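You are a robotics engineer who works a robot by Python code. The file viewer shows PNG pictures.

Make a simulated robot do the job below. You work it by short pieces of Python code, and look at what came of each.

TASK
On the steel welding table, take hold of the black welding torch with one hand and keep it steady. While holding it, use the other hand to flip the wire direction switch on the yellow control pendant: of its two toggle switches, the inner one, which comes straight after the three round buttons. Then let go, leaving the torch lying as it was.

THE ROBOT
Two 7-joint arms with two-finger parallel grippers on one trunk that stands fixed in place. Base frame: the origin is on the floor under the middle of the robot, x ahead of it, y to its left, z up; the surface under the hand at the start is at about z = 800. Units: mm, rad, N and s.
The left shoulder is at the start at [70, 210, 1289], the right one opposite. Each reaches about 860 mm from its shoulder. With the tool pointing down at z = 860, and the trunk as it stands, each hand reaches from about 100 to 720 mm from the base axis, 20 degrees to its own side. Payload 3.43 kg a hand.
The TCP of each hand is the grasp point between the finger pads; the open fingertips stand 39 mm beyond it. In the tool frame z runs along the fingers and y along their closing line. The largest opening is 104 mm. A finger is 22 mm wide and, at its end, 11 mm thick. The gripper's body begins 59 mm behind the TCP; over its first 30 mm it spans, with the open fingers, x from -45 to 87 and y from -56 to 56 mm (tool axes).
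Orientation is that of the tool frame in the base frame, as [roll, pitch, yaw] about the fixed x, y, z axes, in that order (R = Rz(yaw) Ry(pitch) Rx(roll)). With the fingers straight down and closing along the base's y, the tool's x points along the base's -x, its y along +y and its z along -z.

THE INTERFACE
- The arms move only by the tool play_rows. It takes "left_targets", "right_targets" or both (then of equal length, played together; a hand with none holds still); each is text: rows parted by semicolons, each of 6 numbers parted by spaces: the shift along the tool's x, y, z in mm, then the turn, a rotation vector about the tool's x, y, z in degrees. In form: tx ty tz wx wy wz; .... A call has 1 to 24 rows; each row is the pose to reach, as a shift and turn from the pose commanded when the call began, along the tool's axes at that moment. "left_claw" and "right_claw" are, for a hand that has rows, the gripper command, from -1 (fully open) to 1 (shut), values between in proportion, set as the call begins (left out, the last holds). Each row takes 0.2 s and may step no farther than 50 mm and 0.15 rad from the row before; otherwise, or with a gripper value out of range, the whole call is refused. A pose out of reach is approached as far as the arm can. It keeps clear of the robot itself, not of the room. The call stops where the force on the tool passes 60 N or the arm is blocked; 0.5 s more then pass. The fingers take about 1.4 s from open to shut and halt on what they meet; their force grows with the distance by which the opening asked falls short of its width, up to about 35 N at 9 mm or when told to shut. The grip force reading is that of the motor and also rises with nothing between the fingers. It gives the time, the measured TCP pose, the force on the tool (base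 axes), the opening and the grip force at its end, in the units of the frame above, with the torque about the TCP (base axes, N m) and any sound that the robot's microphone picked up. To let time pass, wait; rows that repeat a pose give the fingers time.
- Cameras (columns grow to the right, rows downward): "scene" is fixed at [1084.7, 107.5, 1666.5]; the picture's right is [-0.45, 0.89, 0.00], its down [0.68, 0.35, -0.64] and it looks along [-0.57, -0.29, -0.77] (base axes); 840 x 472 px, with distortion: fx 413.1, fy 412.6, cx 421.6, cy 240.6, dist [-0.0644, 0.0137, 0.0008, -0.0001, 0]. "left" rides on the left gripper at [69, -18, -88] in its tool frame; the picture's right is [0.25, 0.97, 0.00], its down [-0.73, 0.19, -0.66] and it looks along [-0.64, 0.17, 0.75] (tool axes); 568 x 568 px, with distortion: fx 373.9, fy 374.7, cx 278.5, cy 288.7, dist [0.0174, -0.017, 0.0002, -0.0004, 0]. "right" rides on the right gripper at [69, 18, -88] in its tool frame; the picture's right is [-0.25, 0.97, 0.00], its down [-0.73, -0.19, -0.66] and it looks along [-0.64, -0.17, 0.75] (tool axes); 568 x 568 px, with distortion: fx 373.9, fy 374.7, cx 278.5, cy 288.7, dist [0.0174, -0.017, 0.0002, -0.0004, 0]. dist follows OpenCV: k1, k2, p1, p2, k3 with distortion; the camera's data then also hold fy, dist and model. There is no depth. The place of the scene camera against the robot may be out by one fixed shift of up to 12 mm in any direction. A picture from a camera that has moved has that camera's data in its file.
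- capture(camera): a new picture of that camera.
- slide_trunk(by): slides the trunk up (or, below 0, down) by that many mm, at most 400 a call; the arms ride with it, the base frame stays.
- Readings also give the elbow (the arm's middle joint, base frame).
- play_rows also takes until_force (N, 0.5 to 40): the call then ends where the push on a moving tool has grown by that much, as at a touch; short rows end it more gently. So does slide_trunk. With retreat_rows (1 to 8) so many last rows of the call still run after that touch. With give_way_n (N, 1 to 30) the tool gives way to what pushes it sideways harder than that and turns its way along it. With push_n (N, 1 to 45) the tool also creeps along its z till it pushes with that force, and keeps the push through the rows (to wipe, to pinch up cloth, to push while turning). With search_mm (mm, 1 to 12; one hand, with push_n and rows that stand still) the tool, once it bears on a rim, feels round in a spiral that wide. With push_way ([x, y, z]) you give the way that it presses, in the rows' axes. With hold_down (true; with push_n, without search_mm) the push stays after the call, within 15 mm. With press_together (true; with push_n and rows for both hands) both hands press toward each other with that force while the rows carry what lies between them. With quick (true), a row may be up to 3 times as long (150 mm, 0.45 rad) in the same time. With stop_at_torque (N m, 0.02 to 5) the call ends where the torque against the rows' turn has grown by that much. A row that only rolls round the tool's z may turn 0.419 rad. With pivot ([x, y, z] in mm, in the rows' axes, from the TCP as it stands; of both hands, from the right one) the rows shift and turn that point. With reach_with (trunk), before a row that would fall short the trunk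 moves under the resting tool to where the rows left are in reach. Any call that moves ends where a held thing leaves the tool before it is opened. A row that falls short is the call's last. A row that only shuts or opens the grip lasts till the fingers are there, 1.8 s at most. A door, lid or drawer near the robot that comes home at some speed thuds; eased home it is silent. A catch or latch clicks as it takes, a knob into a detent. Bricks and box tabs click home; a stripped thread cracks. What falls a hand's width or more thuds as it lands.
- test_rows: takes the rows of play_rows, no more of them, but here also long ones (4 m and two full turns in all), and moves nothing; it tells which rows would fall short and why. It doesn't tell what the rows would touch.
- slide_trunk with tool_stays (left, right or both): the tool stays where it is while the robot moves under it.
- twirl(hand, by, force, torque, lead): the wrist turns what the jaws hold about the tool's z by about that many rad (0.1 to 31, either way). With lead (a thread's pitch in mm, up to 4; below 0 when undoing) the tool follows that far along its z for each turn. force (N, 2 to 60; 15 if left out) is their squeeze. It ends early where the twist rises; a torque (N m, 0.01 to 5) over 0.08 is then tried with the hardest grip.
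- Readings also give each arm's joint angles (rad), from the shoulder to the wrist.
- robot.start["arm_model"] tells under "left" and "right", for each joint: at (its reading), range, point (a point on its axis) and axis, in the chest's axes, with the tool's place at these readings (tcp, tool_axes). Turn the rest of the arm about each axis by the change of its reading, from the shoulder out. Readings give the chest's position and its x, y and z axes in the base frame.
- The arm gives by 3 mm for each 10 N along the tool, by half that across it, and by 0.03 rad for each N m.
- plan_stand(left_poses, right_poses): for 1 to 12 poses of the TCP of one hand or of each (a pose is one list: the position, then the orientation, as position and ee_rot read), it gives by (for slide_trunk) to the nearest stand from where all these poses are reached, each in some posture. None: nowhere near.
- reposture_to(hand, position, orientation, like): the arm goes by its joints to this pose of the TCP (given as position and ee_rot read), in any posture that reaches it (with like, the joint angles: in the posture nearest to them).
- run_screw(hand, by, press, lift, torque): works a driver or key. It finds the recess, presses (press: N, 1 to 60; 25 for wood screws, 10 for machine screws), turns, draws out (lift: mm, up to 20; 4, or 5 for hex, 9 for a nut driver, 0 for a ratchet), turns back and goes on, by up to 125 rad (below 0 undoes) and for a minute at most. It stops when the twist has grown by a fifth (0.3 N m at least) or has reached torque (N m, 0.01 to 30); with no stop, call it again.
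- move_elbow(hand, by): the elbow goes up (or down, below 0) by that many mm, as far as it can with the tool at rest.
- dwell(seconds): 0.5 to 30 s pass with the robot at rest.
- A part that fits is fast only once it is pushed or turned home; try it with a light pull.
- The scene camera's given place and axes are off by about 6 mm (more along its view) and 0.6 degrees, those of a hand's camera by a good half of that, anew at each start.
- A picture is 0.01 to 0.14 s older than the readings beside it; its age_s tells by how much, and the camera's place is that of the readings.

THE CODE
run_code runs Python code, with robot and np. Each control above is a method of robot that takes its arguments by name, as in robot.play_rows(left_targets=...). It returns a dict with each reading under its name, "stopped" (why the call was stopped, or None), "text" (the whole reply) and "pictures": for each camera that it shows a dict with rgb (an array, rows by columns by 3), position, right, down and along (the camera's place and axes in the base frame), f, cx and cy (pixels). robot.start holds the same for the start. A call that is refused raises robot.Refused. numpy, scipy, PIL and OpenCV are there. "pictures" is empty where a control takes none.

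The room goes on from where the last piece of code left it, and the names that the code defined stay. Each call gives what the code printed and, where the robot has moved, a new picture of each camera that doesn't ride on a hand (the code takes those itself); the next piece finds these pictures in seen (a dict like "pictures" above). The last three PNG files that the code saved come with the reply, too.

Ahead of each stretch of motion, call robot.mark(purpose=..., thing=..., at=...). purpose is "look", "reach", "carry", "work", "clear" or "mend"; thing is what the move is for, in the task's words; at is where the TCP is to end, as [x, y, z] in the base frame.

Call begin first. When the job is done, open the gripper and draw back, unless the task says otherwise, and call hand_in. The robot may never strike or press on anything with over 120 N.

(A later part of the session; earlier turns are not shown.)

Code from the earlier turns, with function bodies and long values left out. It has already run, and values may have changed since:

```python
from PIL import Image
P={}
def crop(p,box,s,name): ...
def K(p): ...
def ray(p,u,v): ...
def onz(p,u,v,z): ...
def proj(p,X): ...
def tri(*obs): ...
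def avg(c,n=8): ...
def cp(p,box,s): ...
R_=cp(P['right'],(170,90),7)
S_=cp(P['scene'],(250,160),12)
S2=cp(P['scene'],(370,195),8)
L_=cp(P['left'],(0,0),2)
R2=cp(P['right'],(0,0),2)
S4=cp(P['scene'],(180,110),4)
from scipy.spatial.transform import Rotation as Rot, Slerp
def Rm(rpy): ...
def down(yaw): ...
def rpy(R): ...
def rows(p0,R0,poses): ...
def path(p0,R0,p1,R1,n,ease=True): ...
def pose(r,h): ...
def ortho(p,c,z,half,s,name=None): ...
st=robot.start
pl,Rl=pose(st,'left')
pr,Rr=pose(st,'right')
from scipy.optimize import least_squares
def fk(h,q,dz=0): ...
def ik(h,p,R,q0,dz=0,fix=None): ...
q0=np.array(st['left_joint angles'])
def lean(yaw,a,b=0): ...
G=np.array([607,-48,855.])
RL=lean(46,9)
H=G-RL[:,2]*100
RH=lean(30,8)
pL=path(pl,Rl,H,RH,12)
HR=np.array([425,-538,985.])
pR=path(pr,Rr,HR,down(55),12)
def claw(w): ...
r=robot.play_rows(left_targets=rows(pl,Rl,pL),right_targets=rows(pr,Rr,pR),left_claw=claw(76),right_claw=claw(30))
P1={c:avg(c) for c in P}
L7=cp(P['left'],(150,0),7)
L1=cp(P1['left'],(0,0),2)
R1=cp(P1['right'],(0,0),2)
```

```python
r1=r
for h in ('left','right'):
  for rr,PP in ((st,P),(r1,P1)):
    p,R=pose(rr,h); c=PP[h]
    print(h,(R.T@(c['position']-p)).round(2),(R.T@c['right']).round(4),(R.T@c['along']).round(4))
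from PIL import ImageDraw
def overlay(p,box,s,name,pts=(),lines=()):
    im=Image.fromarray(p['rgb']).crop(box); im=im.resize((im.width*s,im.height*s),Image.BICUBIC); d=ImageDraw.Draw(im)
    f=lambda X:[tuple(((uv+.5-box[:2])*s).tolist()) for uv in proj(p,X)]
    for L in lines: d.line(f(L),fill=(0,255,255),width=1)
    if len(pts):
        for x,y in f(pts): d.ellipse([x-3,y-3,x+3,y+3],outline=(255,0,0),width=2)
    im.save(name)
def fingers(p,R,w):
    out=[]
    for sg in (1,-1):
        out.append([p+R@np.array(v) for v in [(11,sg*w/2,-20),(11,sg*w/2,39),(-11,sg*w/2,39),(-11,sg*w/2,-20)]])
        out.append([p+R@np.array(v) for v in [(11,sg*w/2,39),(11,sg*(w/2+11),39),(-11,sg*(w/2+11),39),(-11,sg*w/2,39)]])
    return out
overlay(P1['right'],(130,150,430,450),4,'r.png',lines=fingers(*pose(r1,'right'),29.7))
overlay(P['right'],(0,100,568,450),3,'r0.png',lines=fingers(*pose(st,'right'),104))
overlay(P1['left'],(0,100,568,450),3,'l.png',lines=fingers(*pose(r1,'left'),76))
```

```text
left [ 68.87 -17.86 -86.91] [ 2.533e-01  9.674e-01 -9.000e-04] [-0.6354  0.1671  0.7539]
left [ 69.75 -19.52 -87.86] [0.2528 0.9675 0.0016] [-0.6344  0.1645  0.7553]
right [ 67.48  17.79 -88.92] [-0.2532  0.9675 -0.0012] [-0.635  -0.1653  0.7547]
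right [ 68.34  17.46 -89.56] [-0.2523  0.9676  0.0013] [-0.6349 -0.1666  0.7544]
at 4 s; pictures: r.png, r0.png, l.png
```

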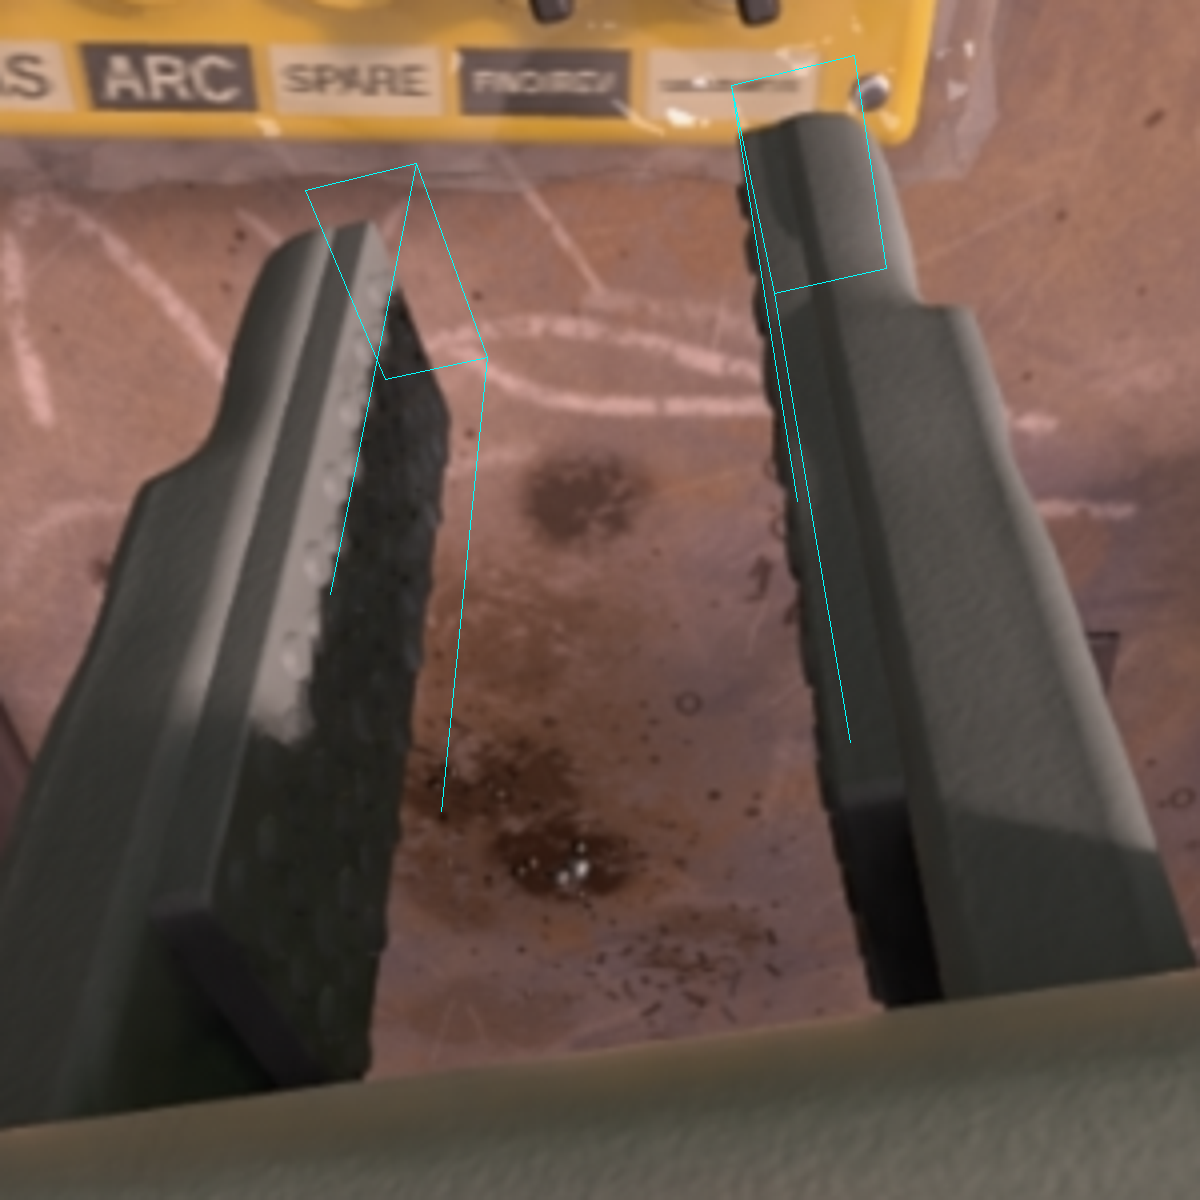

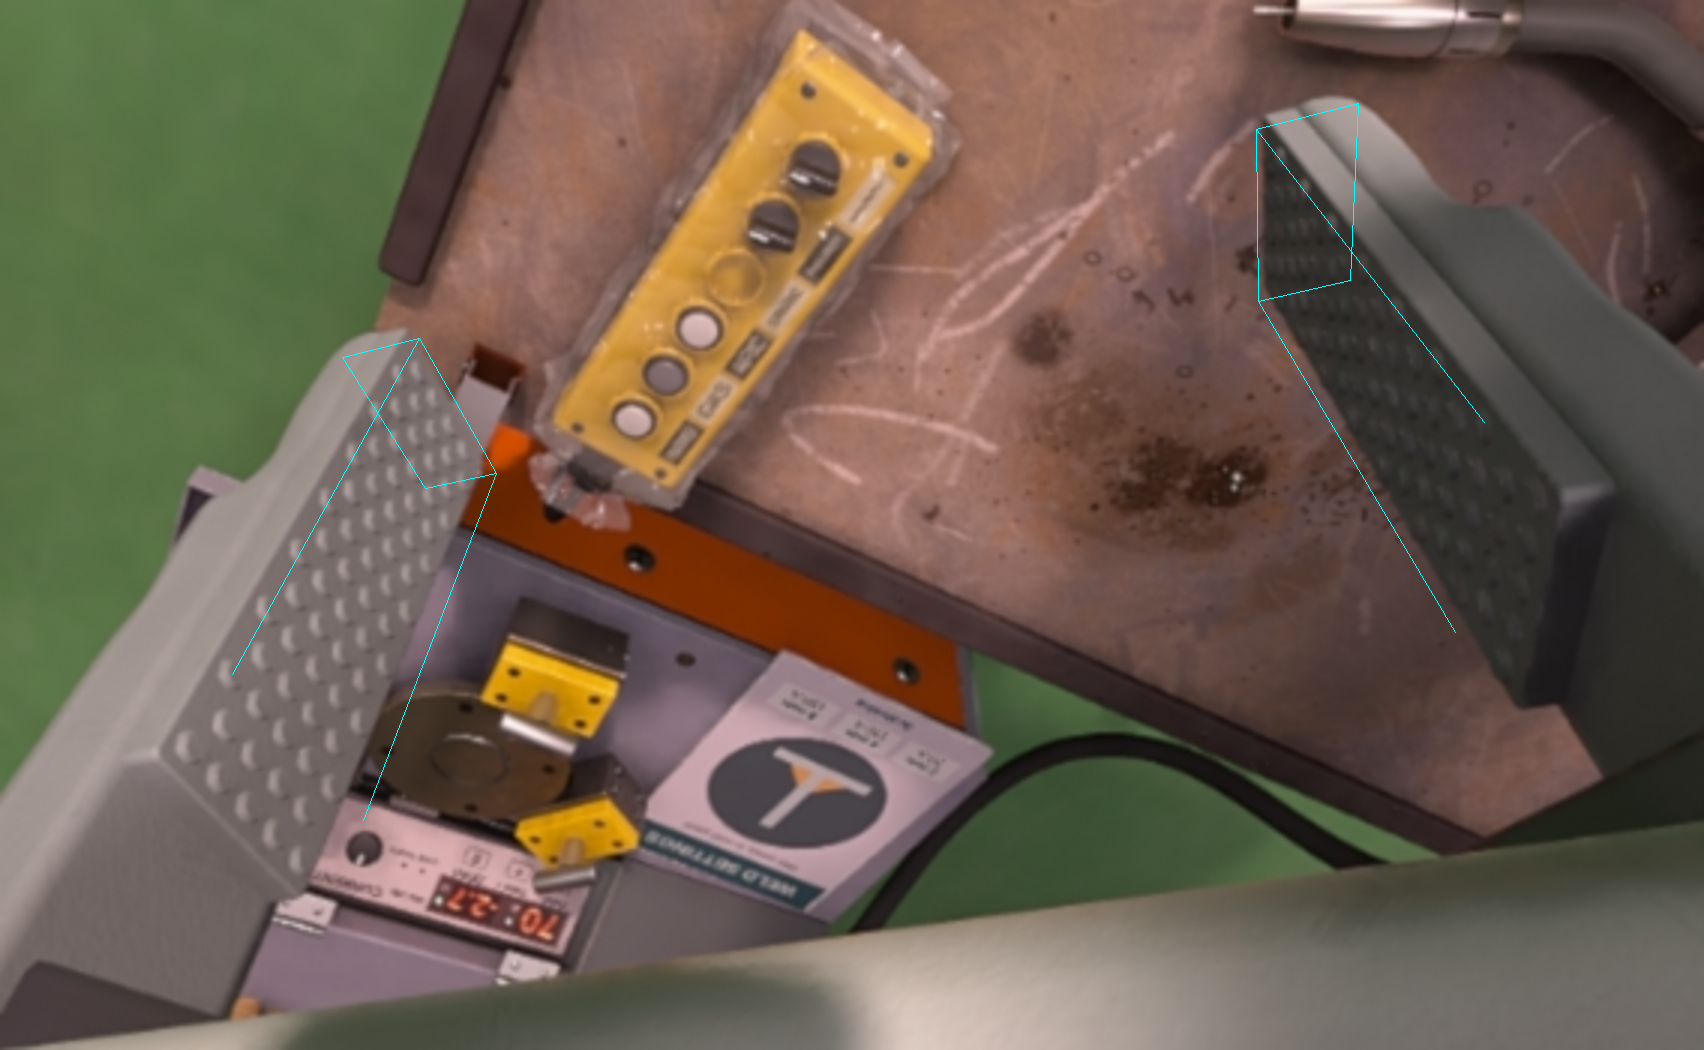

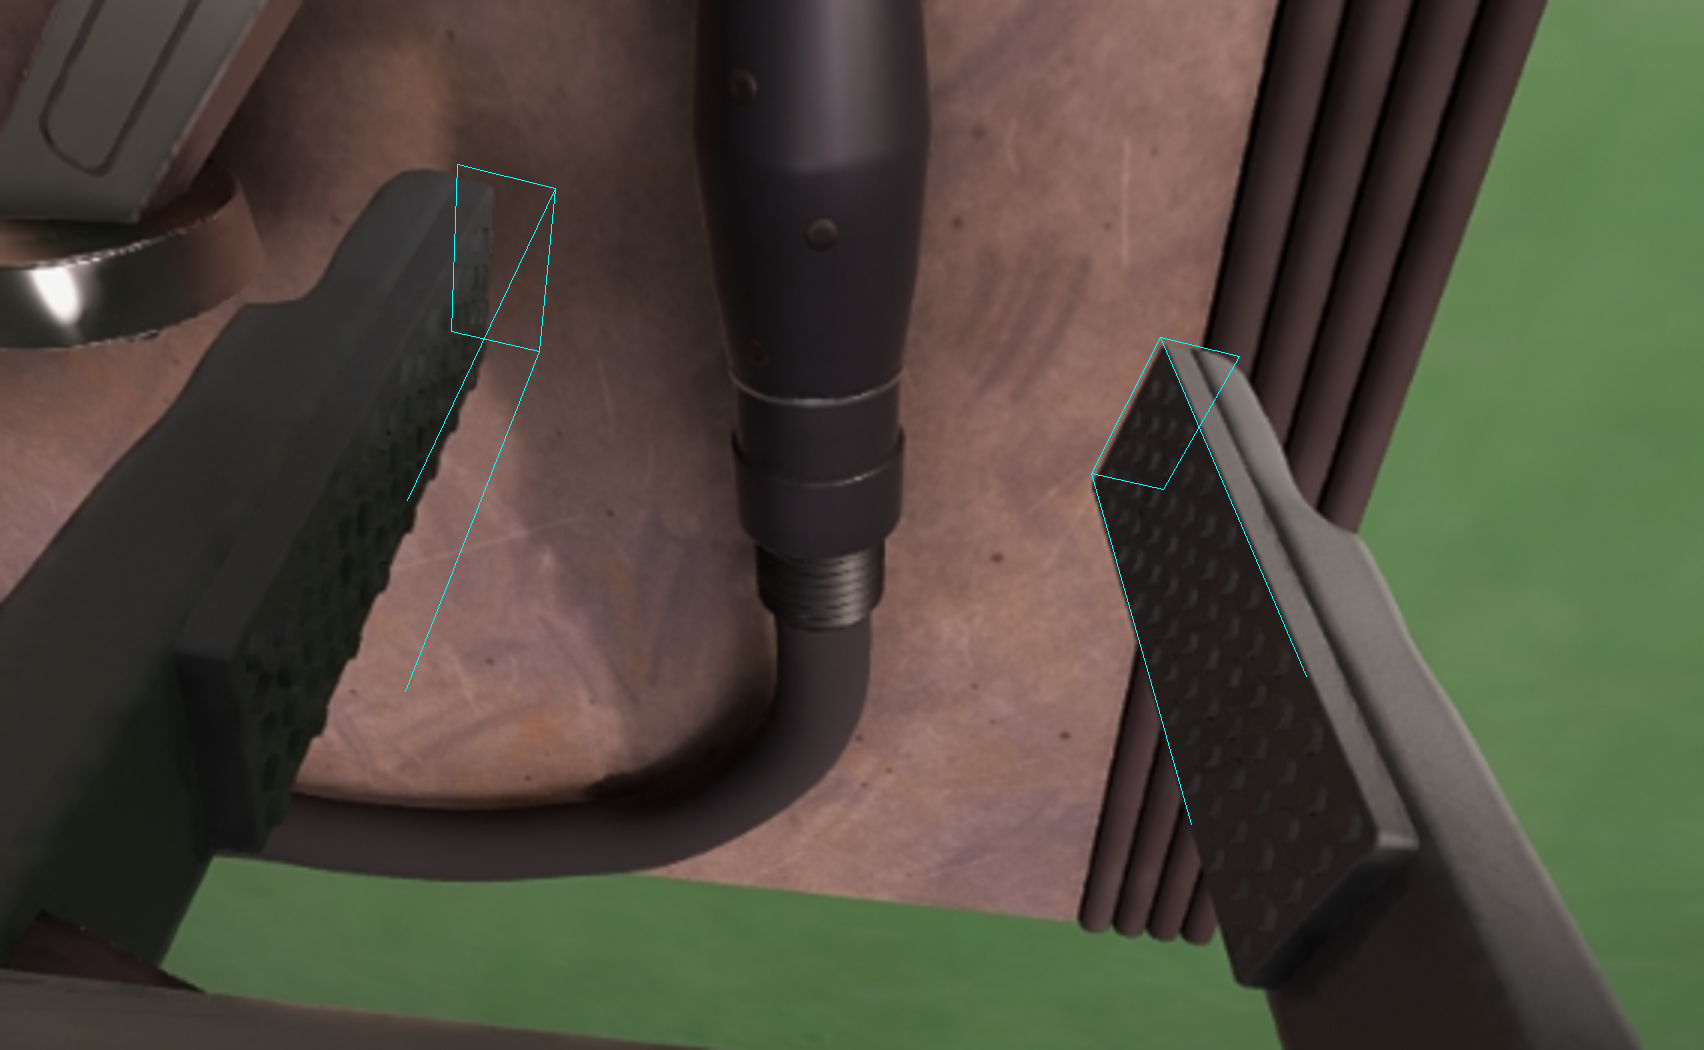

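```python
rc=robot.capture(camera='right'); print(rc['text']); print({k:v for k,v in rc['pictures']['right'].items() if k!='rgb'})
def toolcam(h):
    sg=1 if h=='right' else -1
    c=dict(P[h]); c['position']=np.array([69,18*sg,-88.]); ri=np.array([-0.2528*sg,0.9675,0]); al=np.array([-0.6349,-0.1659*sg,0.7546])
    c['right']=ri; c['along']=al; c['down']=np.cross(al,ri); return c
def onx(p,u,v,x):
    o,d=ray(p,u,v); return (o+d*(x-o[0])/d[0]).round(1)
a=cp(toolcam('right'),(130,150),4); b=cp(toolcam('right'),(0,100),3); c=cp(toolcam('left'),(0,100),3); d=cp(toolcam('left'),(0,0),2)
print('R30',onx(*a(372,222),11),onx(*a(738,135),11),onx(*a(449,408),-11),'base',onx(*a(208,905),11),onx(*a(840,805),11))
print('R104',onx(*b(405,328),11),onx(*b(1263,120),11),onx(*b(484,470),-11),onx(*b(1266,296),-11),'base',onx(*b(162,752),11),onx(*b(1562,492),11),onx(*b(302,893),-11),onx(*b(1527,700),-11))
print('L76',onx(*c(493,187),11),onx(*c(1166,345),11),onx(*c(1094,484),-11),'base',onx(*c(232,660),11),onx(*c(1377,835),11),onx(*c(1238,982),-11))
print('L104',onx(*d(246,291),11),onx(*d(840,433),11),onx(*d(789,520),-11),'base',onx(*d(17,566),11),onx(*d(1008,740),11))
```

```text
taken
{'position': array([ 368.9, -583.6, 1074.5]), 'right': array([-6.423e-01,  7.664e-01,  3.000e-04]), 'down': array([0.5765, 0.4829, 0.6592]), 'along': array([ 0.5051,  0.4236, -0.752 ]), 'f': 373.9, 'cx': 278.5, 'cy': 288.7, 'fy': 374.7, 'dist': array([ 0.0174, -0.017 ,  0.0002, -0.0004,  0.    ]), 'model': 'radial', 'age_s': 0.103}
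R30 [ 11.  -17.8  32.4] [11.  15.4 32.1] [-11. -18.  34.] base [ 11.  -18.2 -40.7] [ 11.   15.1 -41. ]
R104 [ 11.  -57.3  47.5] [11.  54.3 45.6] [-11.  -55.7  43.9] [-11.   53.9  43.5] base [ 11.  -56.7 -25.7] [ 11.   54.4 -26.1] [-11.  -57.  -25.6] [-11.   55.  -26.1]
L76 [ 11.  -42.2  33.6] [11.  39.3 35.2] [-11.   39.1  34.9] base [ 11.  -41.6 -39. ] [ 11.   39.1 -37.4] [-11.   39.2 -37.5]
L104 [ 11.  -56.9  38.5] [11.  53.8 40.4] [-11.   53.9  40.9] base [ 11.  -56.5 -32.8] [ 11.   53.3 -32.4]
at 4 s; pictures: none, as the robot has not moved
```

```python
def camR(c): return np.array([c['right'],c['down'],c['along']]).T
def orth(M): 
    u,s,v=np.linalg.svd(M); return u@v
V={}
def addview(n,h,pic,rr):
    tc=toolcam(h); Rt=orth(camR(pic)@camR(tc).T); pt=pic['position']-Rt@tc['position']
    p,R=pose(rr,h)
    V[n]=dict(h=h,pic=pic,p=(p+pt)/2,R=orth(R+Rt),w=rr[h+'_opening'])
addview('L0','left',P['left'],st);addview('L1','left',P1['left'],r1);addview('R0','right',P['right'],st);addview('R1','right',P1['right'],r1)
OB=[];FO=[]
def ob(name,grp,**k):
    for v,t in k.items(): OB.append((name,grp,v,t[1],t[2]))
for n,g,a_,b_ in [('scr1','arm',(117,385),(293,6)),('scr2','arm',(242,366),(377,47)),('scr3','blk',(323,306),(443,53)),('scr4','blk',(489,180),(587,51)),('h1',None,(535,543),(494,257)),('h2',None,(688,648),(547,355)),('h3',None,(711,833),(504,436)),('t1','T',(1186,999),(665,571)),('t2','T',(867,589),(640,349)),('t3','T',(824,470),(651,289))]:
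    ob(n,g,L0=L7(*a_),L1=L1(*b_))
ob('t5','T',L0=L_(713,348),L1=L1(710,690),S=S4(1329,1051)); ob('t1','T',S=S2(947,1235))
ob('scr1','arm',S=S2(414,732));ob('scr2','arm',S=S2(473,735));ob('scr3','blk',S=S2(538,687));ob('scr4','blk',S=S2(630,662))
for n,g,a_,b_ in [('b1','B',(288,1048),(119,256)),('b2','B',(362,945),(221,258)),('b3','B',(441,838),(326,259)),('s1','F',(695,282),(717,188)),('s2','F',(912,442),(695,346)),('s3','F',(157,1068),(22,181)),('s4','F',(350,1173),(88,338))]:
    ob(n,g,R0=R_(*a_),R1=R1(*b_))
ob('b1','B',S=S_(342,350));ob('b2','B',S=S_(460,327));ob('b3','B',S=S_(583,305));ob('s1','F',S=S_(1027,203))
ob('star','T',R0=R2(1086,88),R1=R1(1116,602),S=S2(490,236));ob('spot','T',R0=R2(824,520),R1=R1(546,737),S=S4(615,661));ob('cross','T',R0=R2(924,128),R1=R1(1031,514));ob('plier',None,R0=R2(676,57),R1=R1(1057,180),S=S4(775,290))
R03=cp(P['right'],(0,100),3);R14=cp(P1['right'],(130,150),4)
ob('ring','T',R0=R03(1185,371),R1=R14(688,703));ob('blot','T',R0=R03(1043,337),R1=R14(584,497),S=S4(596,497))
ob('pc1','PL',L0=L_(160,82),S=S2(82,716));ob('pc2','PL',L0=L_(210,41),S=S2(204,682))
R018=cp(P['right'],(235,135),18);R110=cp(P1['right'],(230,90),10)
ob('w_in','W',R0=R018(324,794),R1=R110(316,393));ob('w_out','W',R0=R018(568,443),R1=R110(861,399))
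def fo(v,sx,sy,base,t): FO.append((v,sx,sy,base,t[1],t[2]))
fo('R1',1,-1,0,a(372,222));fo('R1',1,1,0,a(738,135));fo('R1',-1,-1,0,a(449,408));fo('R1',1,-1,1,a(208,905));fo('R1',1,1,1,a(840,805))
for s_,t in [((1,-1,0),(405,328)),((1,1,0),(1263,120)),((-1,-1,0),(484,470)),((-1,1,0),(1266,296)),((1,-1,1),(162,752)),((1,1,1),(1562,492)),((-1,-1,1),(302,893)),((-1,1,1),(1527,700))]: fo('R0',*s_,b(*t))
for s_,t in [((1,-1,0),(493,187)),((1,1,0),(1166,345)),((-1,1,0),(1094,484)),((1,-1,1),(232,660)),((1,1,1),(1377,835)),((-1,1,1),(1238,982))]: fo('L1',*s_,c(*t))
for s_,t in [((1,-1,0),(246,291)),((1,1,0),(840,433)),((-1,1,0),(789,520)),((1,-1,1),(17,566)),((1,1,1),(1008,740))]: fo('L0',*s_,d(*t))
def BA():
    vn=list(V); names=list(dict.fromkeys(o[0] for o in OB)); grp={o[0]:o[1] for o in OB}; gs=[g for g in dict.fromkeys(grp.values()) if g]
    X0=[]
    for n in names:
        o=[o for o in OB if o[0]==n and o[2]!='S'][-1]; X0.append(onz(V[o[2]]['pic'],o[3],o[4],800 if grp[n]=='T' else 850))
    nv=len(vn); i0=22+6*nv
    x0=np.concatenate([np.zeros(18),[0.19,70,1,11],np.zeros(6*nv),[830]*len(gs),np.ravel(X0)])
    def mk(base,p,R):
        c=dict(base);c['position']=p;c['right'],c['down'],c['along']=R.T;return c
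    def cams(x):
        TC={};C={};T={}
        for i,h in enumerate(('left','right')):
            tc=toolcam(h);TC[h]=mk(tc,tc['position']+x[6*i:6*i+3],Rot.from_rotvec(x[6*i+3:6*i+6]/1000).as_matrix()@orth(camR(tc)))
        C['S']=mk(P['scene'],P['scene']['position']+x[12:15],Rot.from_rotvec(x[15:18]/1000).as_matrix()@orth(camR(P['scene'])))
        for i,n in enumerate(vn):
            v=V[n];e=x[22+6*i:28+6*i];R=Rot.from_rotvec(e[3:]/1000).as_matrix()@v['R'];p=v['p']+e[:3];T[n]=(p,R)
            C[n]=mk(v['pic'],p+R@TC[v['h']]['position'],R@camR(TC[v['h']]))
        return TC,C,T
    def f(x):
        TC,C,T=cams(x);gz=dict(zip(gs,x[i0:i0+len(gs)]));X=dict(zip(names,x[i0+len(gs):].reshape(-1,3)))
        e=list(x[:18]/np.array([2.5]*3+[5]*3+[2.5]*3+[5]*3+[10]*3+[10]*3))+list((x[18:22]-x0[18:22])/[.1,10,1,.4])+list(x[22:i0]/np.tile([.6]*3+[1.5]*3,nv))
        for v in C:
            oo=[o for o in OB if o[2]==v]
            if oo: e+=list(((proj(C[v],[X[o[0]] for o in oo])-[o[3:] for o in oo])/0.4).ravel())
        for n in names:
            if grp[n]: e.append((X[n][2]-gz[grp[n]])/0.5)
        k,Lp,ee,hw=x[18:22]
        for v,sx,sy,bs,u_,v_ in FO:
            w=V[v]['w'];e+=list((proj(TC[V[v]['h']],[sx*hw,sy*(w/2+ee),39-k*(104-w)-bs*Lp])[0]-[u_,v_])/1.5)
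        return np.array(e)
    s=least_squares(f,x0,loss='soft_l1',f_scale=2,max_nfev=40);x=s.x
    TC,C,T=cams(x); sd=np.sqrt(np.diag(np.linalg.pinv(s.jac.T@s.jac)))
    print('rms',np.sqrt(np.mean(s.fun**2)),'mounts',x[:18].round(1),'finger',x[18:22].round(3))
    print({g:(round(z,1),round(e,1)) for g,z,e in zip(gs,x[i0:],sd[i0:])})
    return TC,C,T,dict(zip(names,x[i0+len(gs):].reshape(-1,3)))
TC,C,T,X=BA()
for n in X: print(n,X[n].round(1))
```

```text
rms 0.6590791577036033 mounts [ -2.2   2.2   4.7  -4.4  -3.5   4.3  -3.7   0.3  -1.    3.9   2.8  -3.1
   1.6   0.4 -12.3   3.9  -4.1 -15.2] finger [ 0.19  69.04   0.902 10.507]
{'arm': (np.float64(840.7), np.float64(1.8)), 'blk': (np.float64(855.4), np.float64(1.8)), 'T': (np.float64(802.1), np.float64(1.2)), 'B': (np.float64(861.3), np.float64(1.5)), 'F': (np.float64(857.0), np.float64(1.3)), 'PL': (np.float64(805.2), np.float64(2.1)), 'W': (np.float64(875.0), np.float64(1.5))}
scr1 [ 604.3 -129.2  840.7]
scr2 [ 597.  -111.4  840.6]
scr3 [583.4 -98.  855.5]
scr4 [562.2 -77.2 855.3]
h1 [607.5 -63.8 850.7]
h2 [616.  -37.6 849.9]
h3 [643.3 -28.9 848.8]
t1 [664.8  66.2 801.9]
t2 [611.4  -9.4 802.2]
t3 [596.2 -21.2 802.2]
t5 [693.5 131.2 802. ]
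b1 [ 501.3 -627.9  861.2]
b2 [ 483.6 -606.3  861.3]
b3 [ 465.2 -584.2  861.4]
s1 [ 384.  -514.1  857. ]
s2 [ 417.6 -486.4  856.9]
s3 [ 501.2 -655.3  857. ]
s4 [ 534.1 -627.7  857. ]
star [ 386.3 -206.8  802.2]
spot [ 650.9 -352.5  802.5]
cross [ 386.1 -291.   802.2]
plier [ 316.5 -422.7  816.5]
ring [ 576.1 -375.2  802. ]
blot [ 540.3 -440.9  802. ]
pc1 [ 622.4 -232.3  805.2]
pc2 [ 595.6 -204.2  805.3]
w_in [ 426.2 -545.2  875. ]
w_out [ 408.3 -523.6  875. ]
at 4 s; pictures: none, as the robot has not moved
```

```python
c1=cp(C['L1'],(0,0),2); c0=cp(C['L0'],(150,0),7)
def mid(f,a,b,z):
    o,d1=ray(*f(*a));_,d2=ray(*f(*b));d=(d1+d2);d/=np.linalg.norm(d);t=(z-o[2])/d[2]
    return (o+d*t).round(1),round(2*t*np.sin(np.arccos(d1@d2)/2),1)
for a_,b_ in [((466,157),(612,153)),((463,290),(620,285)),((487,450),(603,450)),((494,540),(600,540))]: print(mid(c1,a_,b_,829))
for a_,b_ in [((428,432),(612,294)),((525,640),(748,480)),((715,890),(882,775)),((825,1085),(992,975))]: print(mid(c0,a_,b_,829))
ortho(C['L1'],(620,-50),829,100,5,'l.png')
ortho(C['R1'],(425,-540),875,40,12,'r.png');ortho(C['R0'],(425,-540),875,40,12,'r0.png')
```

```text
(array([588.7, -70.9, 829. ]), np.float64(36.4))
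(array([611.7, -48.1, 829. ]), np.float64(43.4))
(array([647.8, -12. , 829. ]), np.float64(37.2))
(array([673.1,  13.4, 829. ]), np.float64(37.2))
(array([588.4, -71.3, 829. ]), np.float64(35.0))
(array([611. , -48.8, 829. ]), np.float64(43.7))
(array([645.5, -13.8, 829. ]), np.float64(34.5))
(array([673.8,  13.3, 829. ]), np.float64(35.8))
at 4 s; pictures: l.png, r.png, r0.png
```

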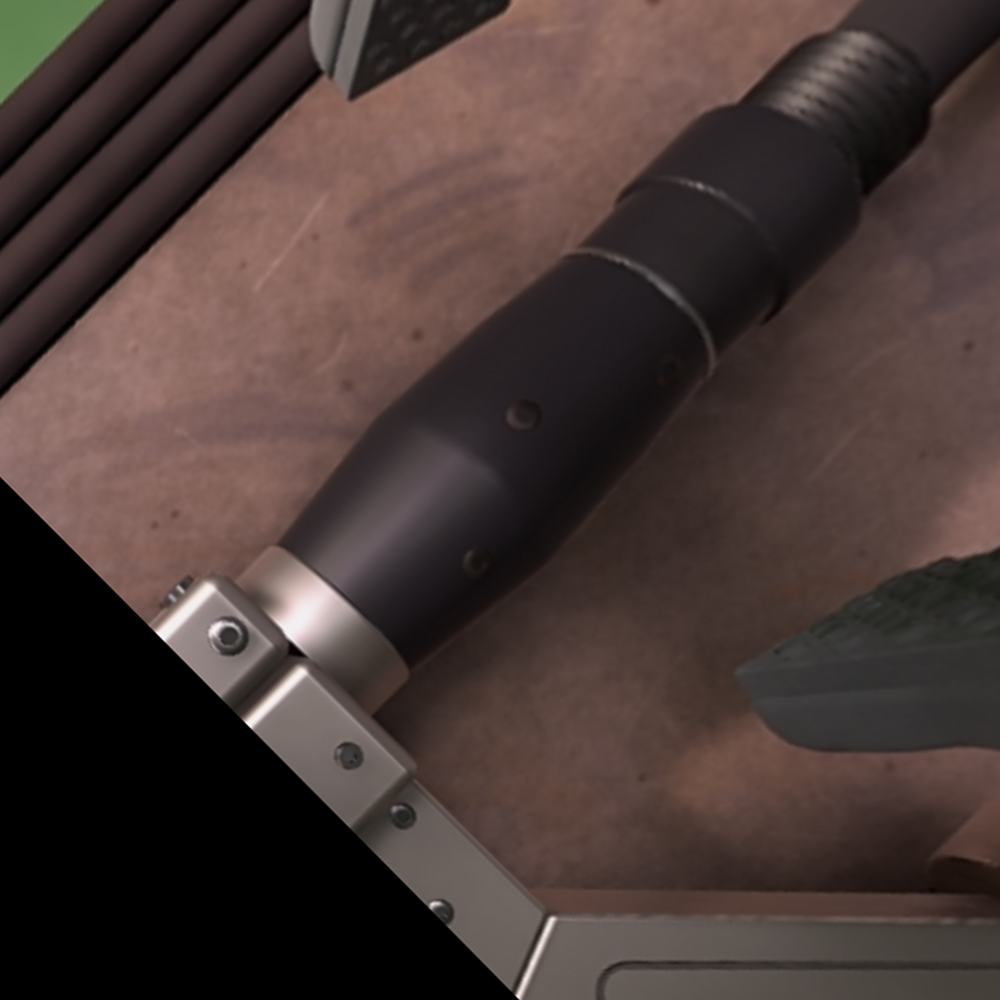

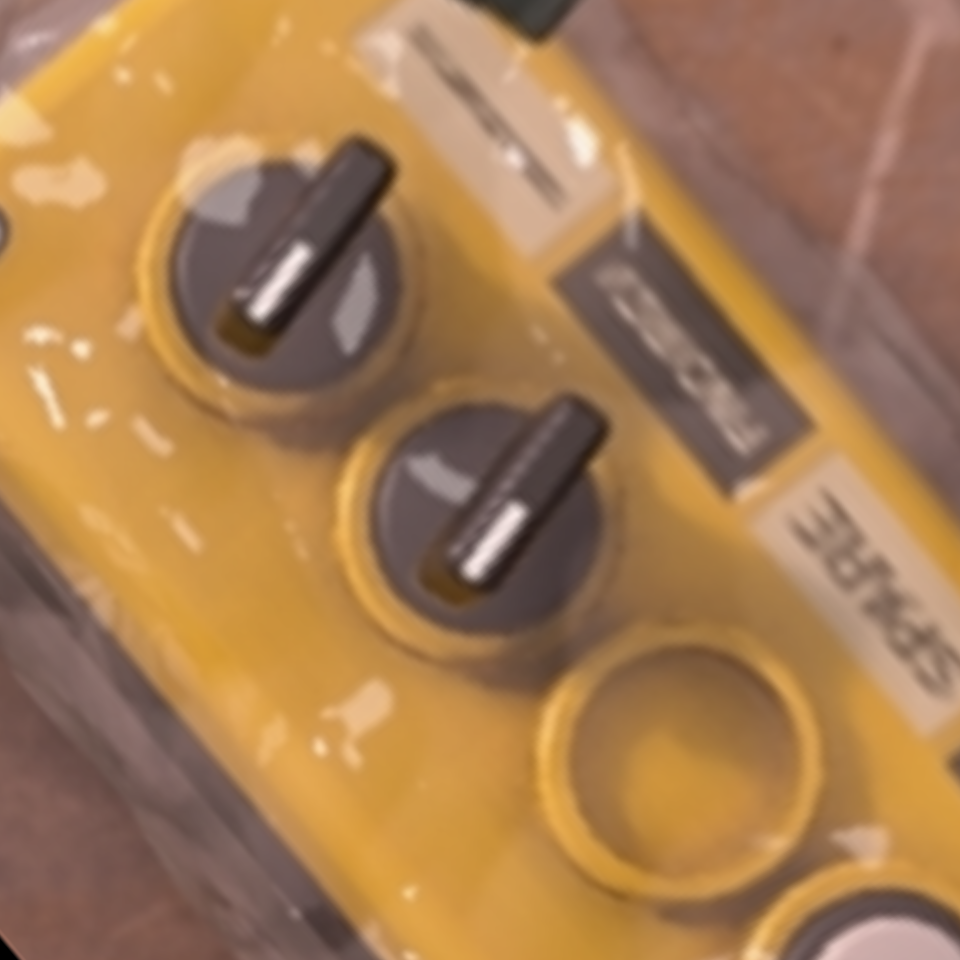

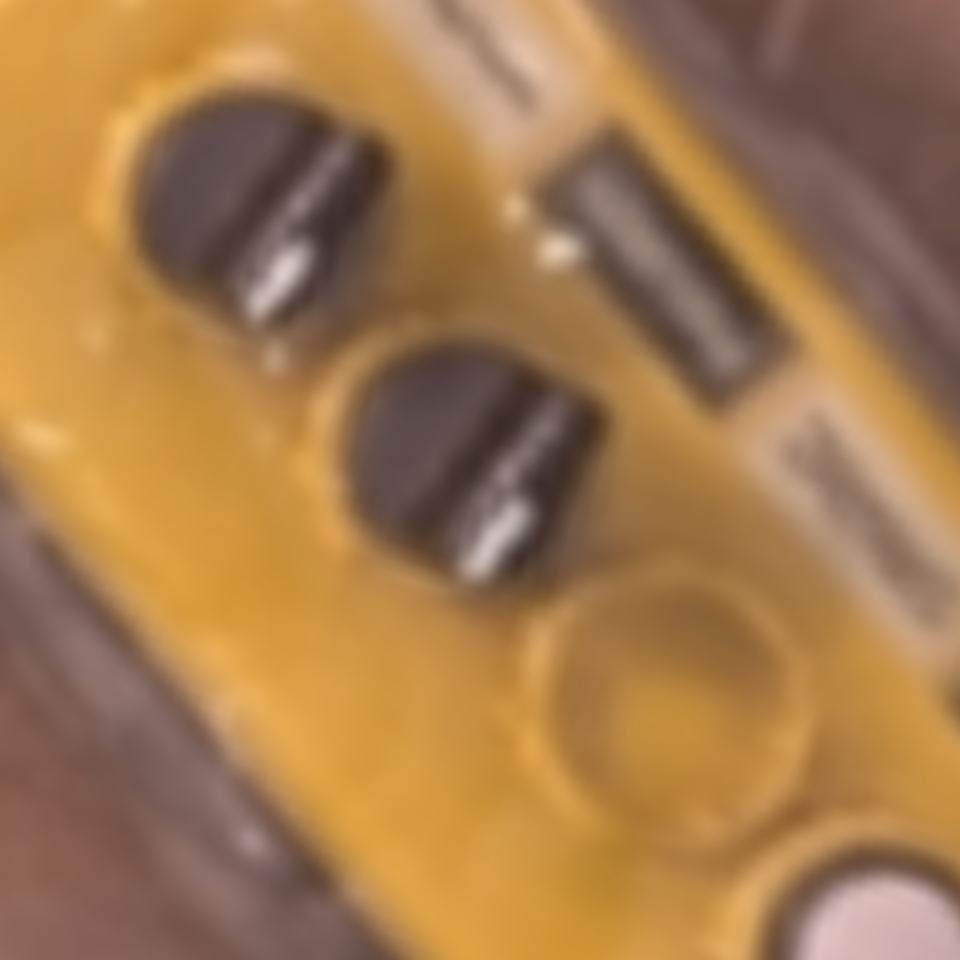

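```python
RL=lean(45,9); G=np.array([612,-47.9,829])-RL[:,2]*15.5
p0=(T['L1'][0]+H)/2; R0=orth(T['L1'][1]+RH)
print(T['L1'][0],H,G)
rw=rows(p0,R0,path(p0,R0,G,RL,9))
t=robot.test_rows(left_targets=rw)['text'];print(t)
if t.startswith('every'):
    robot.mark(purpose='reach',thing='black welding torch',at=G.round().tolist())
    r2=robot.play_rows(left_targets=rw,left_claw=claw(66)); print(r2['text'])
    P2={c:avg(c) for c in P}
    crop(P2['left'],(0,0,568,568),2,'l.png')
```

```text
[594.93724952 -36.88633372 954.1870533 ] [595.74704632 -37.13314894 953.76883406] [610.285454   -46.185454   844.30916928]
every row is in reach
clock: 6.1
left_position: [611.3, -47.4, 842.8]
left_ee_rot: [-2.984, 0.001, -2.353]
left_force: [-0.2, -0.9, 0.1]
left_wrist_torque: [0.01, 0.0, 0.03]
left_opening: 66.1
left_grip_force: 0.0
left_joint angles: [1.227, -0.255, -1.438, 0.288, -1.143, -0.248, 2.794]
left_elbow: [388.0, 91.6, 1177.9]
right_position: [423.0, -537.1, 985.0]
right_ee_rot: [3.141, 0.004, -2.189]
right_force: [0.3, 0.6, 0.3]
right_wrist_torque: [0.0, 0.01, -0.01]
right_opening: 29.7
right_grip_force: 0.1
right_joint angles: [-0.798, 2.215, -0.026, 1.634, -0.614, 0.379, 1.152]
right_elbow: [242.6, -494.1, 1412.9]
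left joints allow a turn about the tool's z of: [6.283, -1.571]
trunk travel left (down, up): [-783.0, 157.0]
chest position: [5.1, -3.1, 1289.5]
chest axes: [[1.0, 0.0, -0.0042], [0.0, 1.0, 0.0026], [0.0042, -0.0026, 1.0]]
at 6 s; pictures: scene, l.png
```

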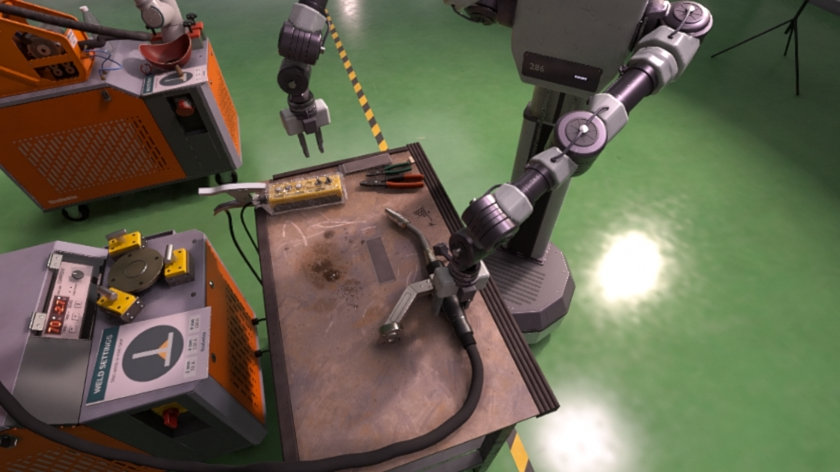

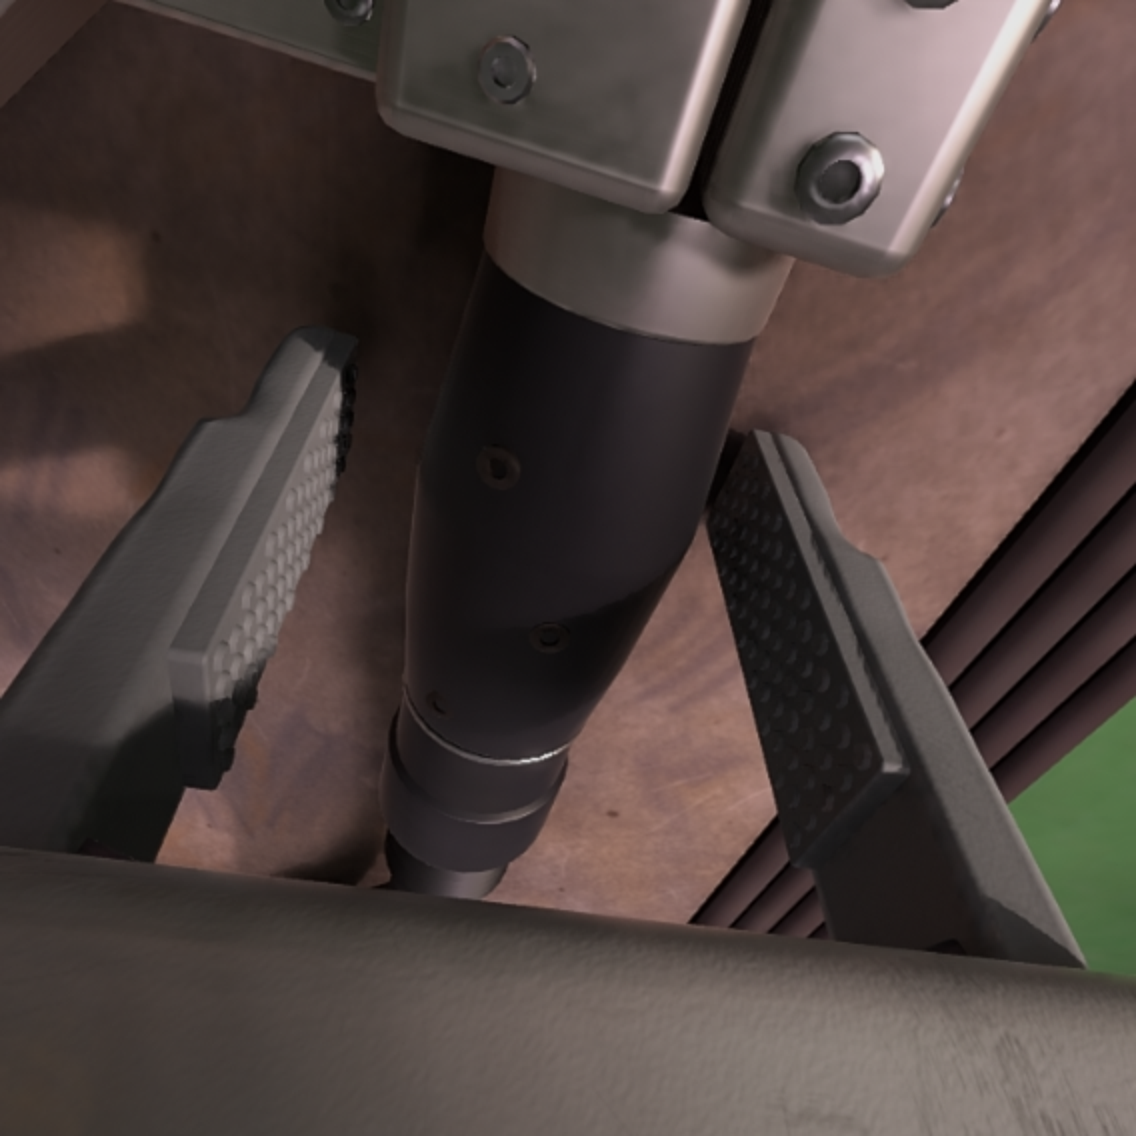

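```python
ct=cp(TC['left'],(0,0),2)
m=mid(ct,(416,475),(694,540),14);print(m,mid(ct,(484,255),(757,335),14),mid(ct,(404,690),(575,735),14))
if abs(m[0][1])<2:
    robot.mark(purpose='reach',thing='black welding torch',at=G.round().tolist())
    r3=robot.play_rows(left_targets='0 0 0 0 0 0',left_claw=1); print(r3['text'])
    P3={c:avg(c) for c in P}
    crop(P3['left'],(0,0,568,568),2,'l.png')
```

```text
(array([-1.4,  1.6, 14. ]), np.float64(44.8)) (array([33.4,  1.5, 14. ]), np.float64(36.3)) (array([-54.7,   1.3,  14. ]), np.float64(36.0))
clock: 7.6
left_position: [610.8, -46.0, 842.1]
left_ee_rot: [-2.986, -0.003, -2.352]
left_force: [-3.0, 0.5, -0.5]
left_mean force: [-1.59, 0.83, -0.07]
left_wrist_torque: [0.03, 0.07, -0.01]
left_opening: 44.4
left_grip_force: 33.9
left_joint angles: [1.23, -0.276, -1.435, 0.229, -1.141, -0.23, 2.763]
left_elbow: [387.3, 85.1, 1178.5]
right_position: [422.9, -537.1, 985.2]
right_ee_rot: [3.141, 0.004, -2.189]
right_force: [-0.6, -0.1, -0.3]
right_mean force: [0.04, 0.0, -0.12]
right_wrist_torque: [-0.01, 0.01, -0.02]
right_opening: 29.7
right_grip_force: 0.1
right_joint angles: [-0.798, 2.217, -0.026, 1.632, -0.616, 0.38, 1.152]
right_elbow: [242.6, -494.1, 1412.9]
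left joints allow a turn about the tool's z of: [6.283, -1.571]
trunk travel left (down, up): [-783.0, 157.0]
chest position: [4.8, -2.9, 1289.1]
chest axes: [[1.0, 0.0, -0.0039], [0.0, 1.0, 0.0024], [0.0039, -0.0024, 1.0]]
at 8 s; pictures: scene, l.png
```

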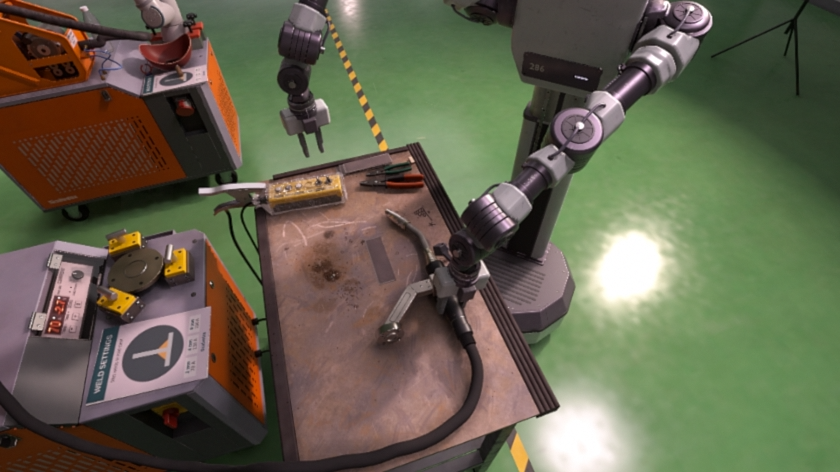

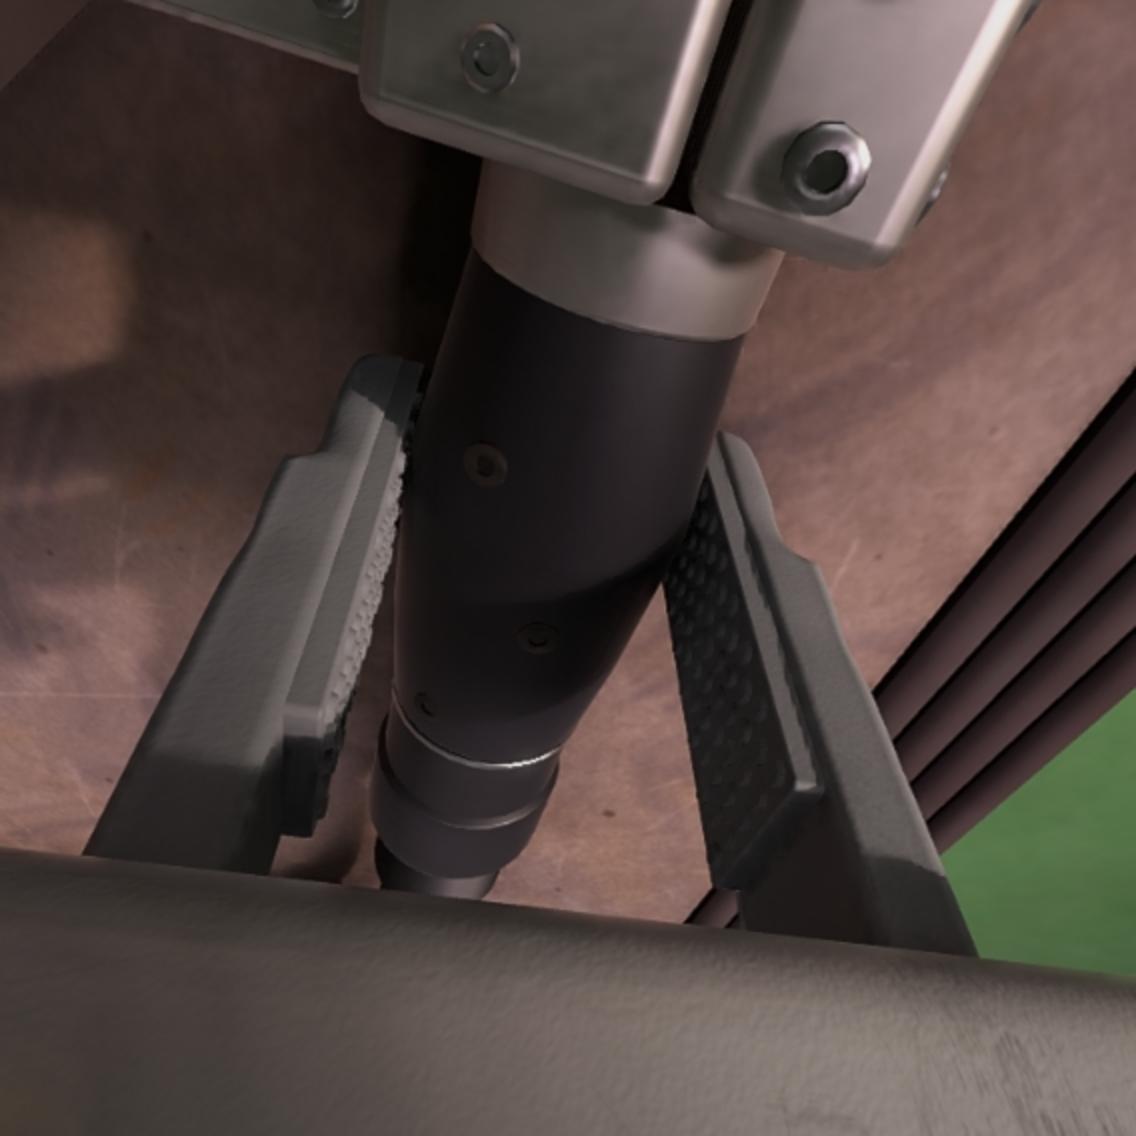

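```python
def o2w(x,y,c=(425,-540),z=875,half=40,s=12): return np.array([c[0]+x/s-half,c[1]-(y/s-half),z])
def via(cam,Xw): return (cam,*proj(cam,Xw)[0])
print('disc',tri(via(C['R1'],o2w(487,518)),via(C['R0'],o2w(457,452))))
SW=np.array([429.2,-541.4,875]); RR=down(56.7)
p0,R0=T['R1']; p0=p0+[0,0.4,0]
H2=np.array([SW[0],SW[1],910.])
robot.mark(purpose='reach',thing='wire direction switch',at=[429,-541,888])
r4=robot.play_rows(right_targets=rows(p0,R0,path(p0,R0,H2,RR,6)),right_claw=claw(15)); print(r4['text'])
P4={c:avg(c) for c in P}
crop(P4['right'],(0,0,568,568),2,'r.png')
crop(P4['right'],(200,140,380,320),7,'r0.png')
```

```text
disc (array([ 429.8, -540.3,  859.2]), [0.2, 0.2])
clock: 9.4
left_position: [610.8, -46.0, 842.1]
left_ee_rot: [-2.986, -0.003, -2.352]
left_force: [-2.9, 1.4, 0.4]
left_wrist_torque: [0.06, 0.08, 0.01]
left_opening: 44.4
left_grip_force: 34.4
left_joint angles: [1.229, -0.267, -1.433, 0.253, -1.145, -0.239, 2.775]
left_elbow: [390.1, 86.7, 1181.1]
right_position: [430.4, -543.5, 910.1]
right_ee_rot: [3.138, -0.002, -2.149]
right_force: [-0.1, -0.4, -0.1]
right_wrist_torque: [-0.02, 0.01, 0.02]
right_opening: 14.6
right_grip_force: 0.1
right_joint angles: [-1.094, 2.213, 0.084, 1.497, -0.485, 0.34, 1.129]
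right_elbow: [276.0, -492.8, 1359.4]
right joints allow a turn about the tool's z of: [1.92, -4.363]
trunk travel left (down, up): [-783.0, 157.0]
chest position: [5.2, -2.9, 1289.1]
chest axes: [[1.0, 0.0, -0.0043], [0.0, 1.0, 0.0024], [0.0043, -0.0024, 1.0]]
at 9 s; pictures: scene, r.png, r0.png
```

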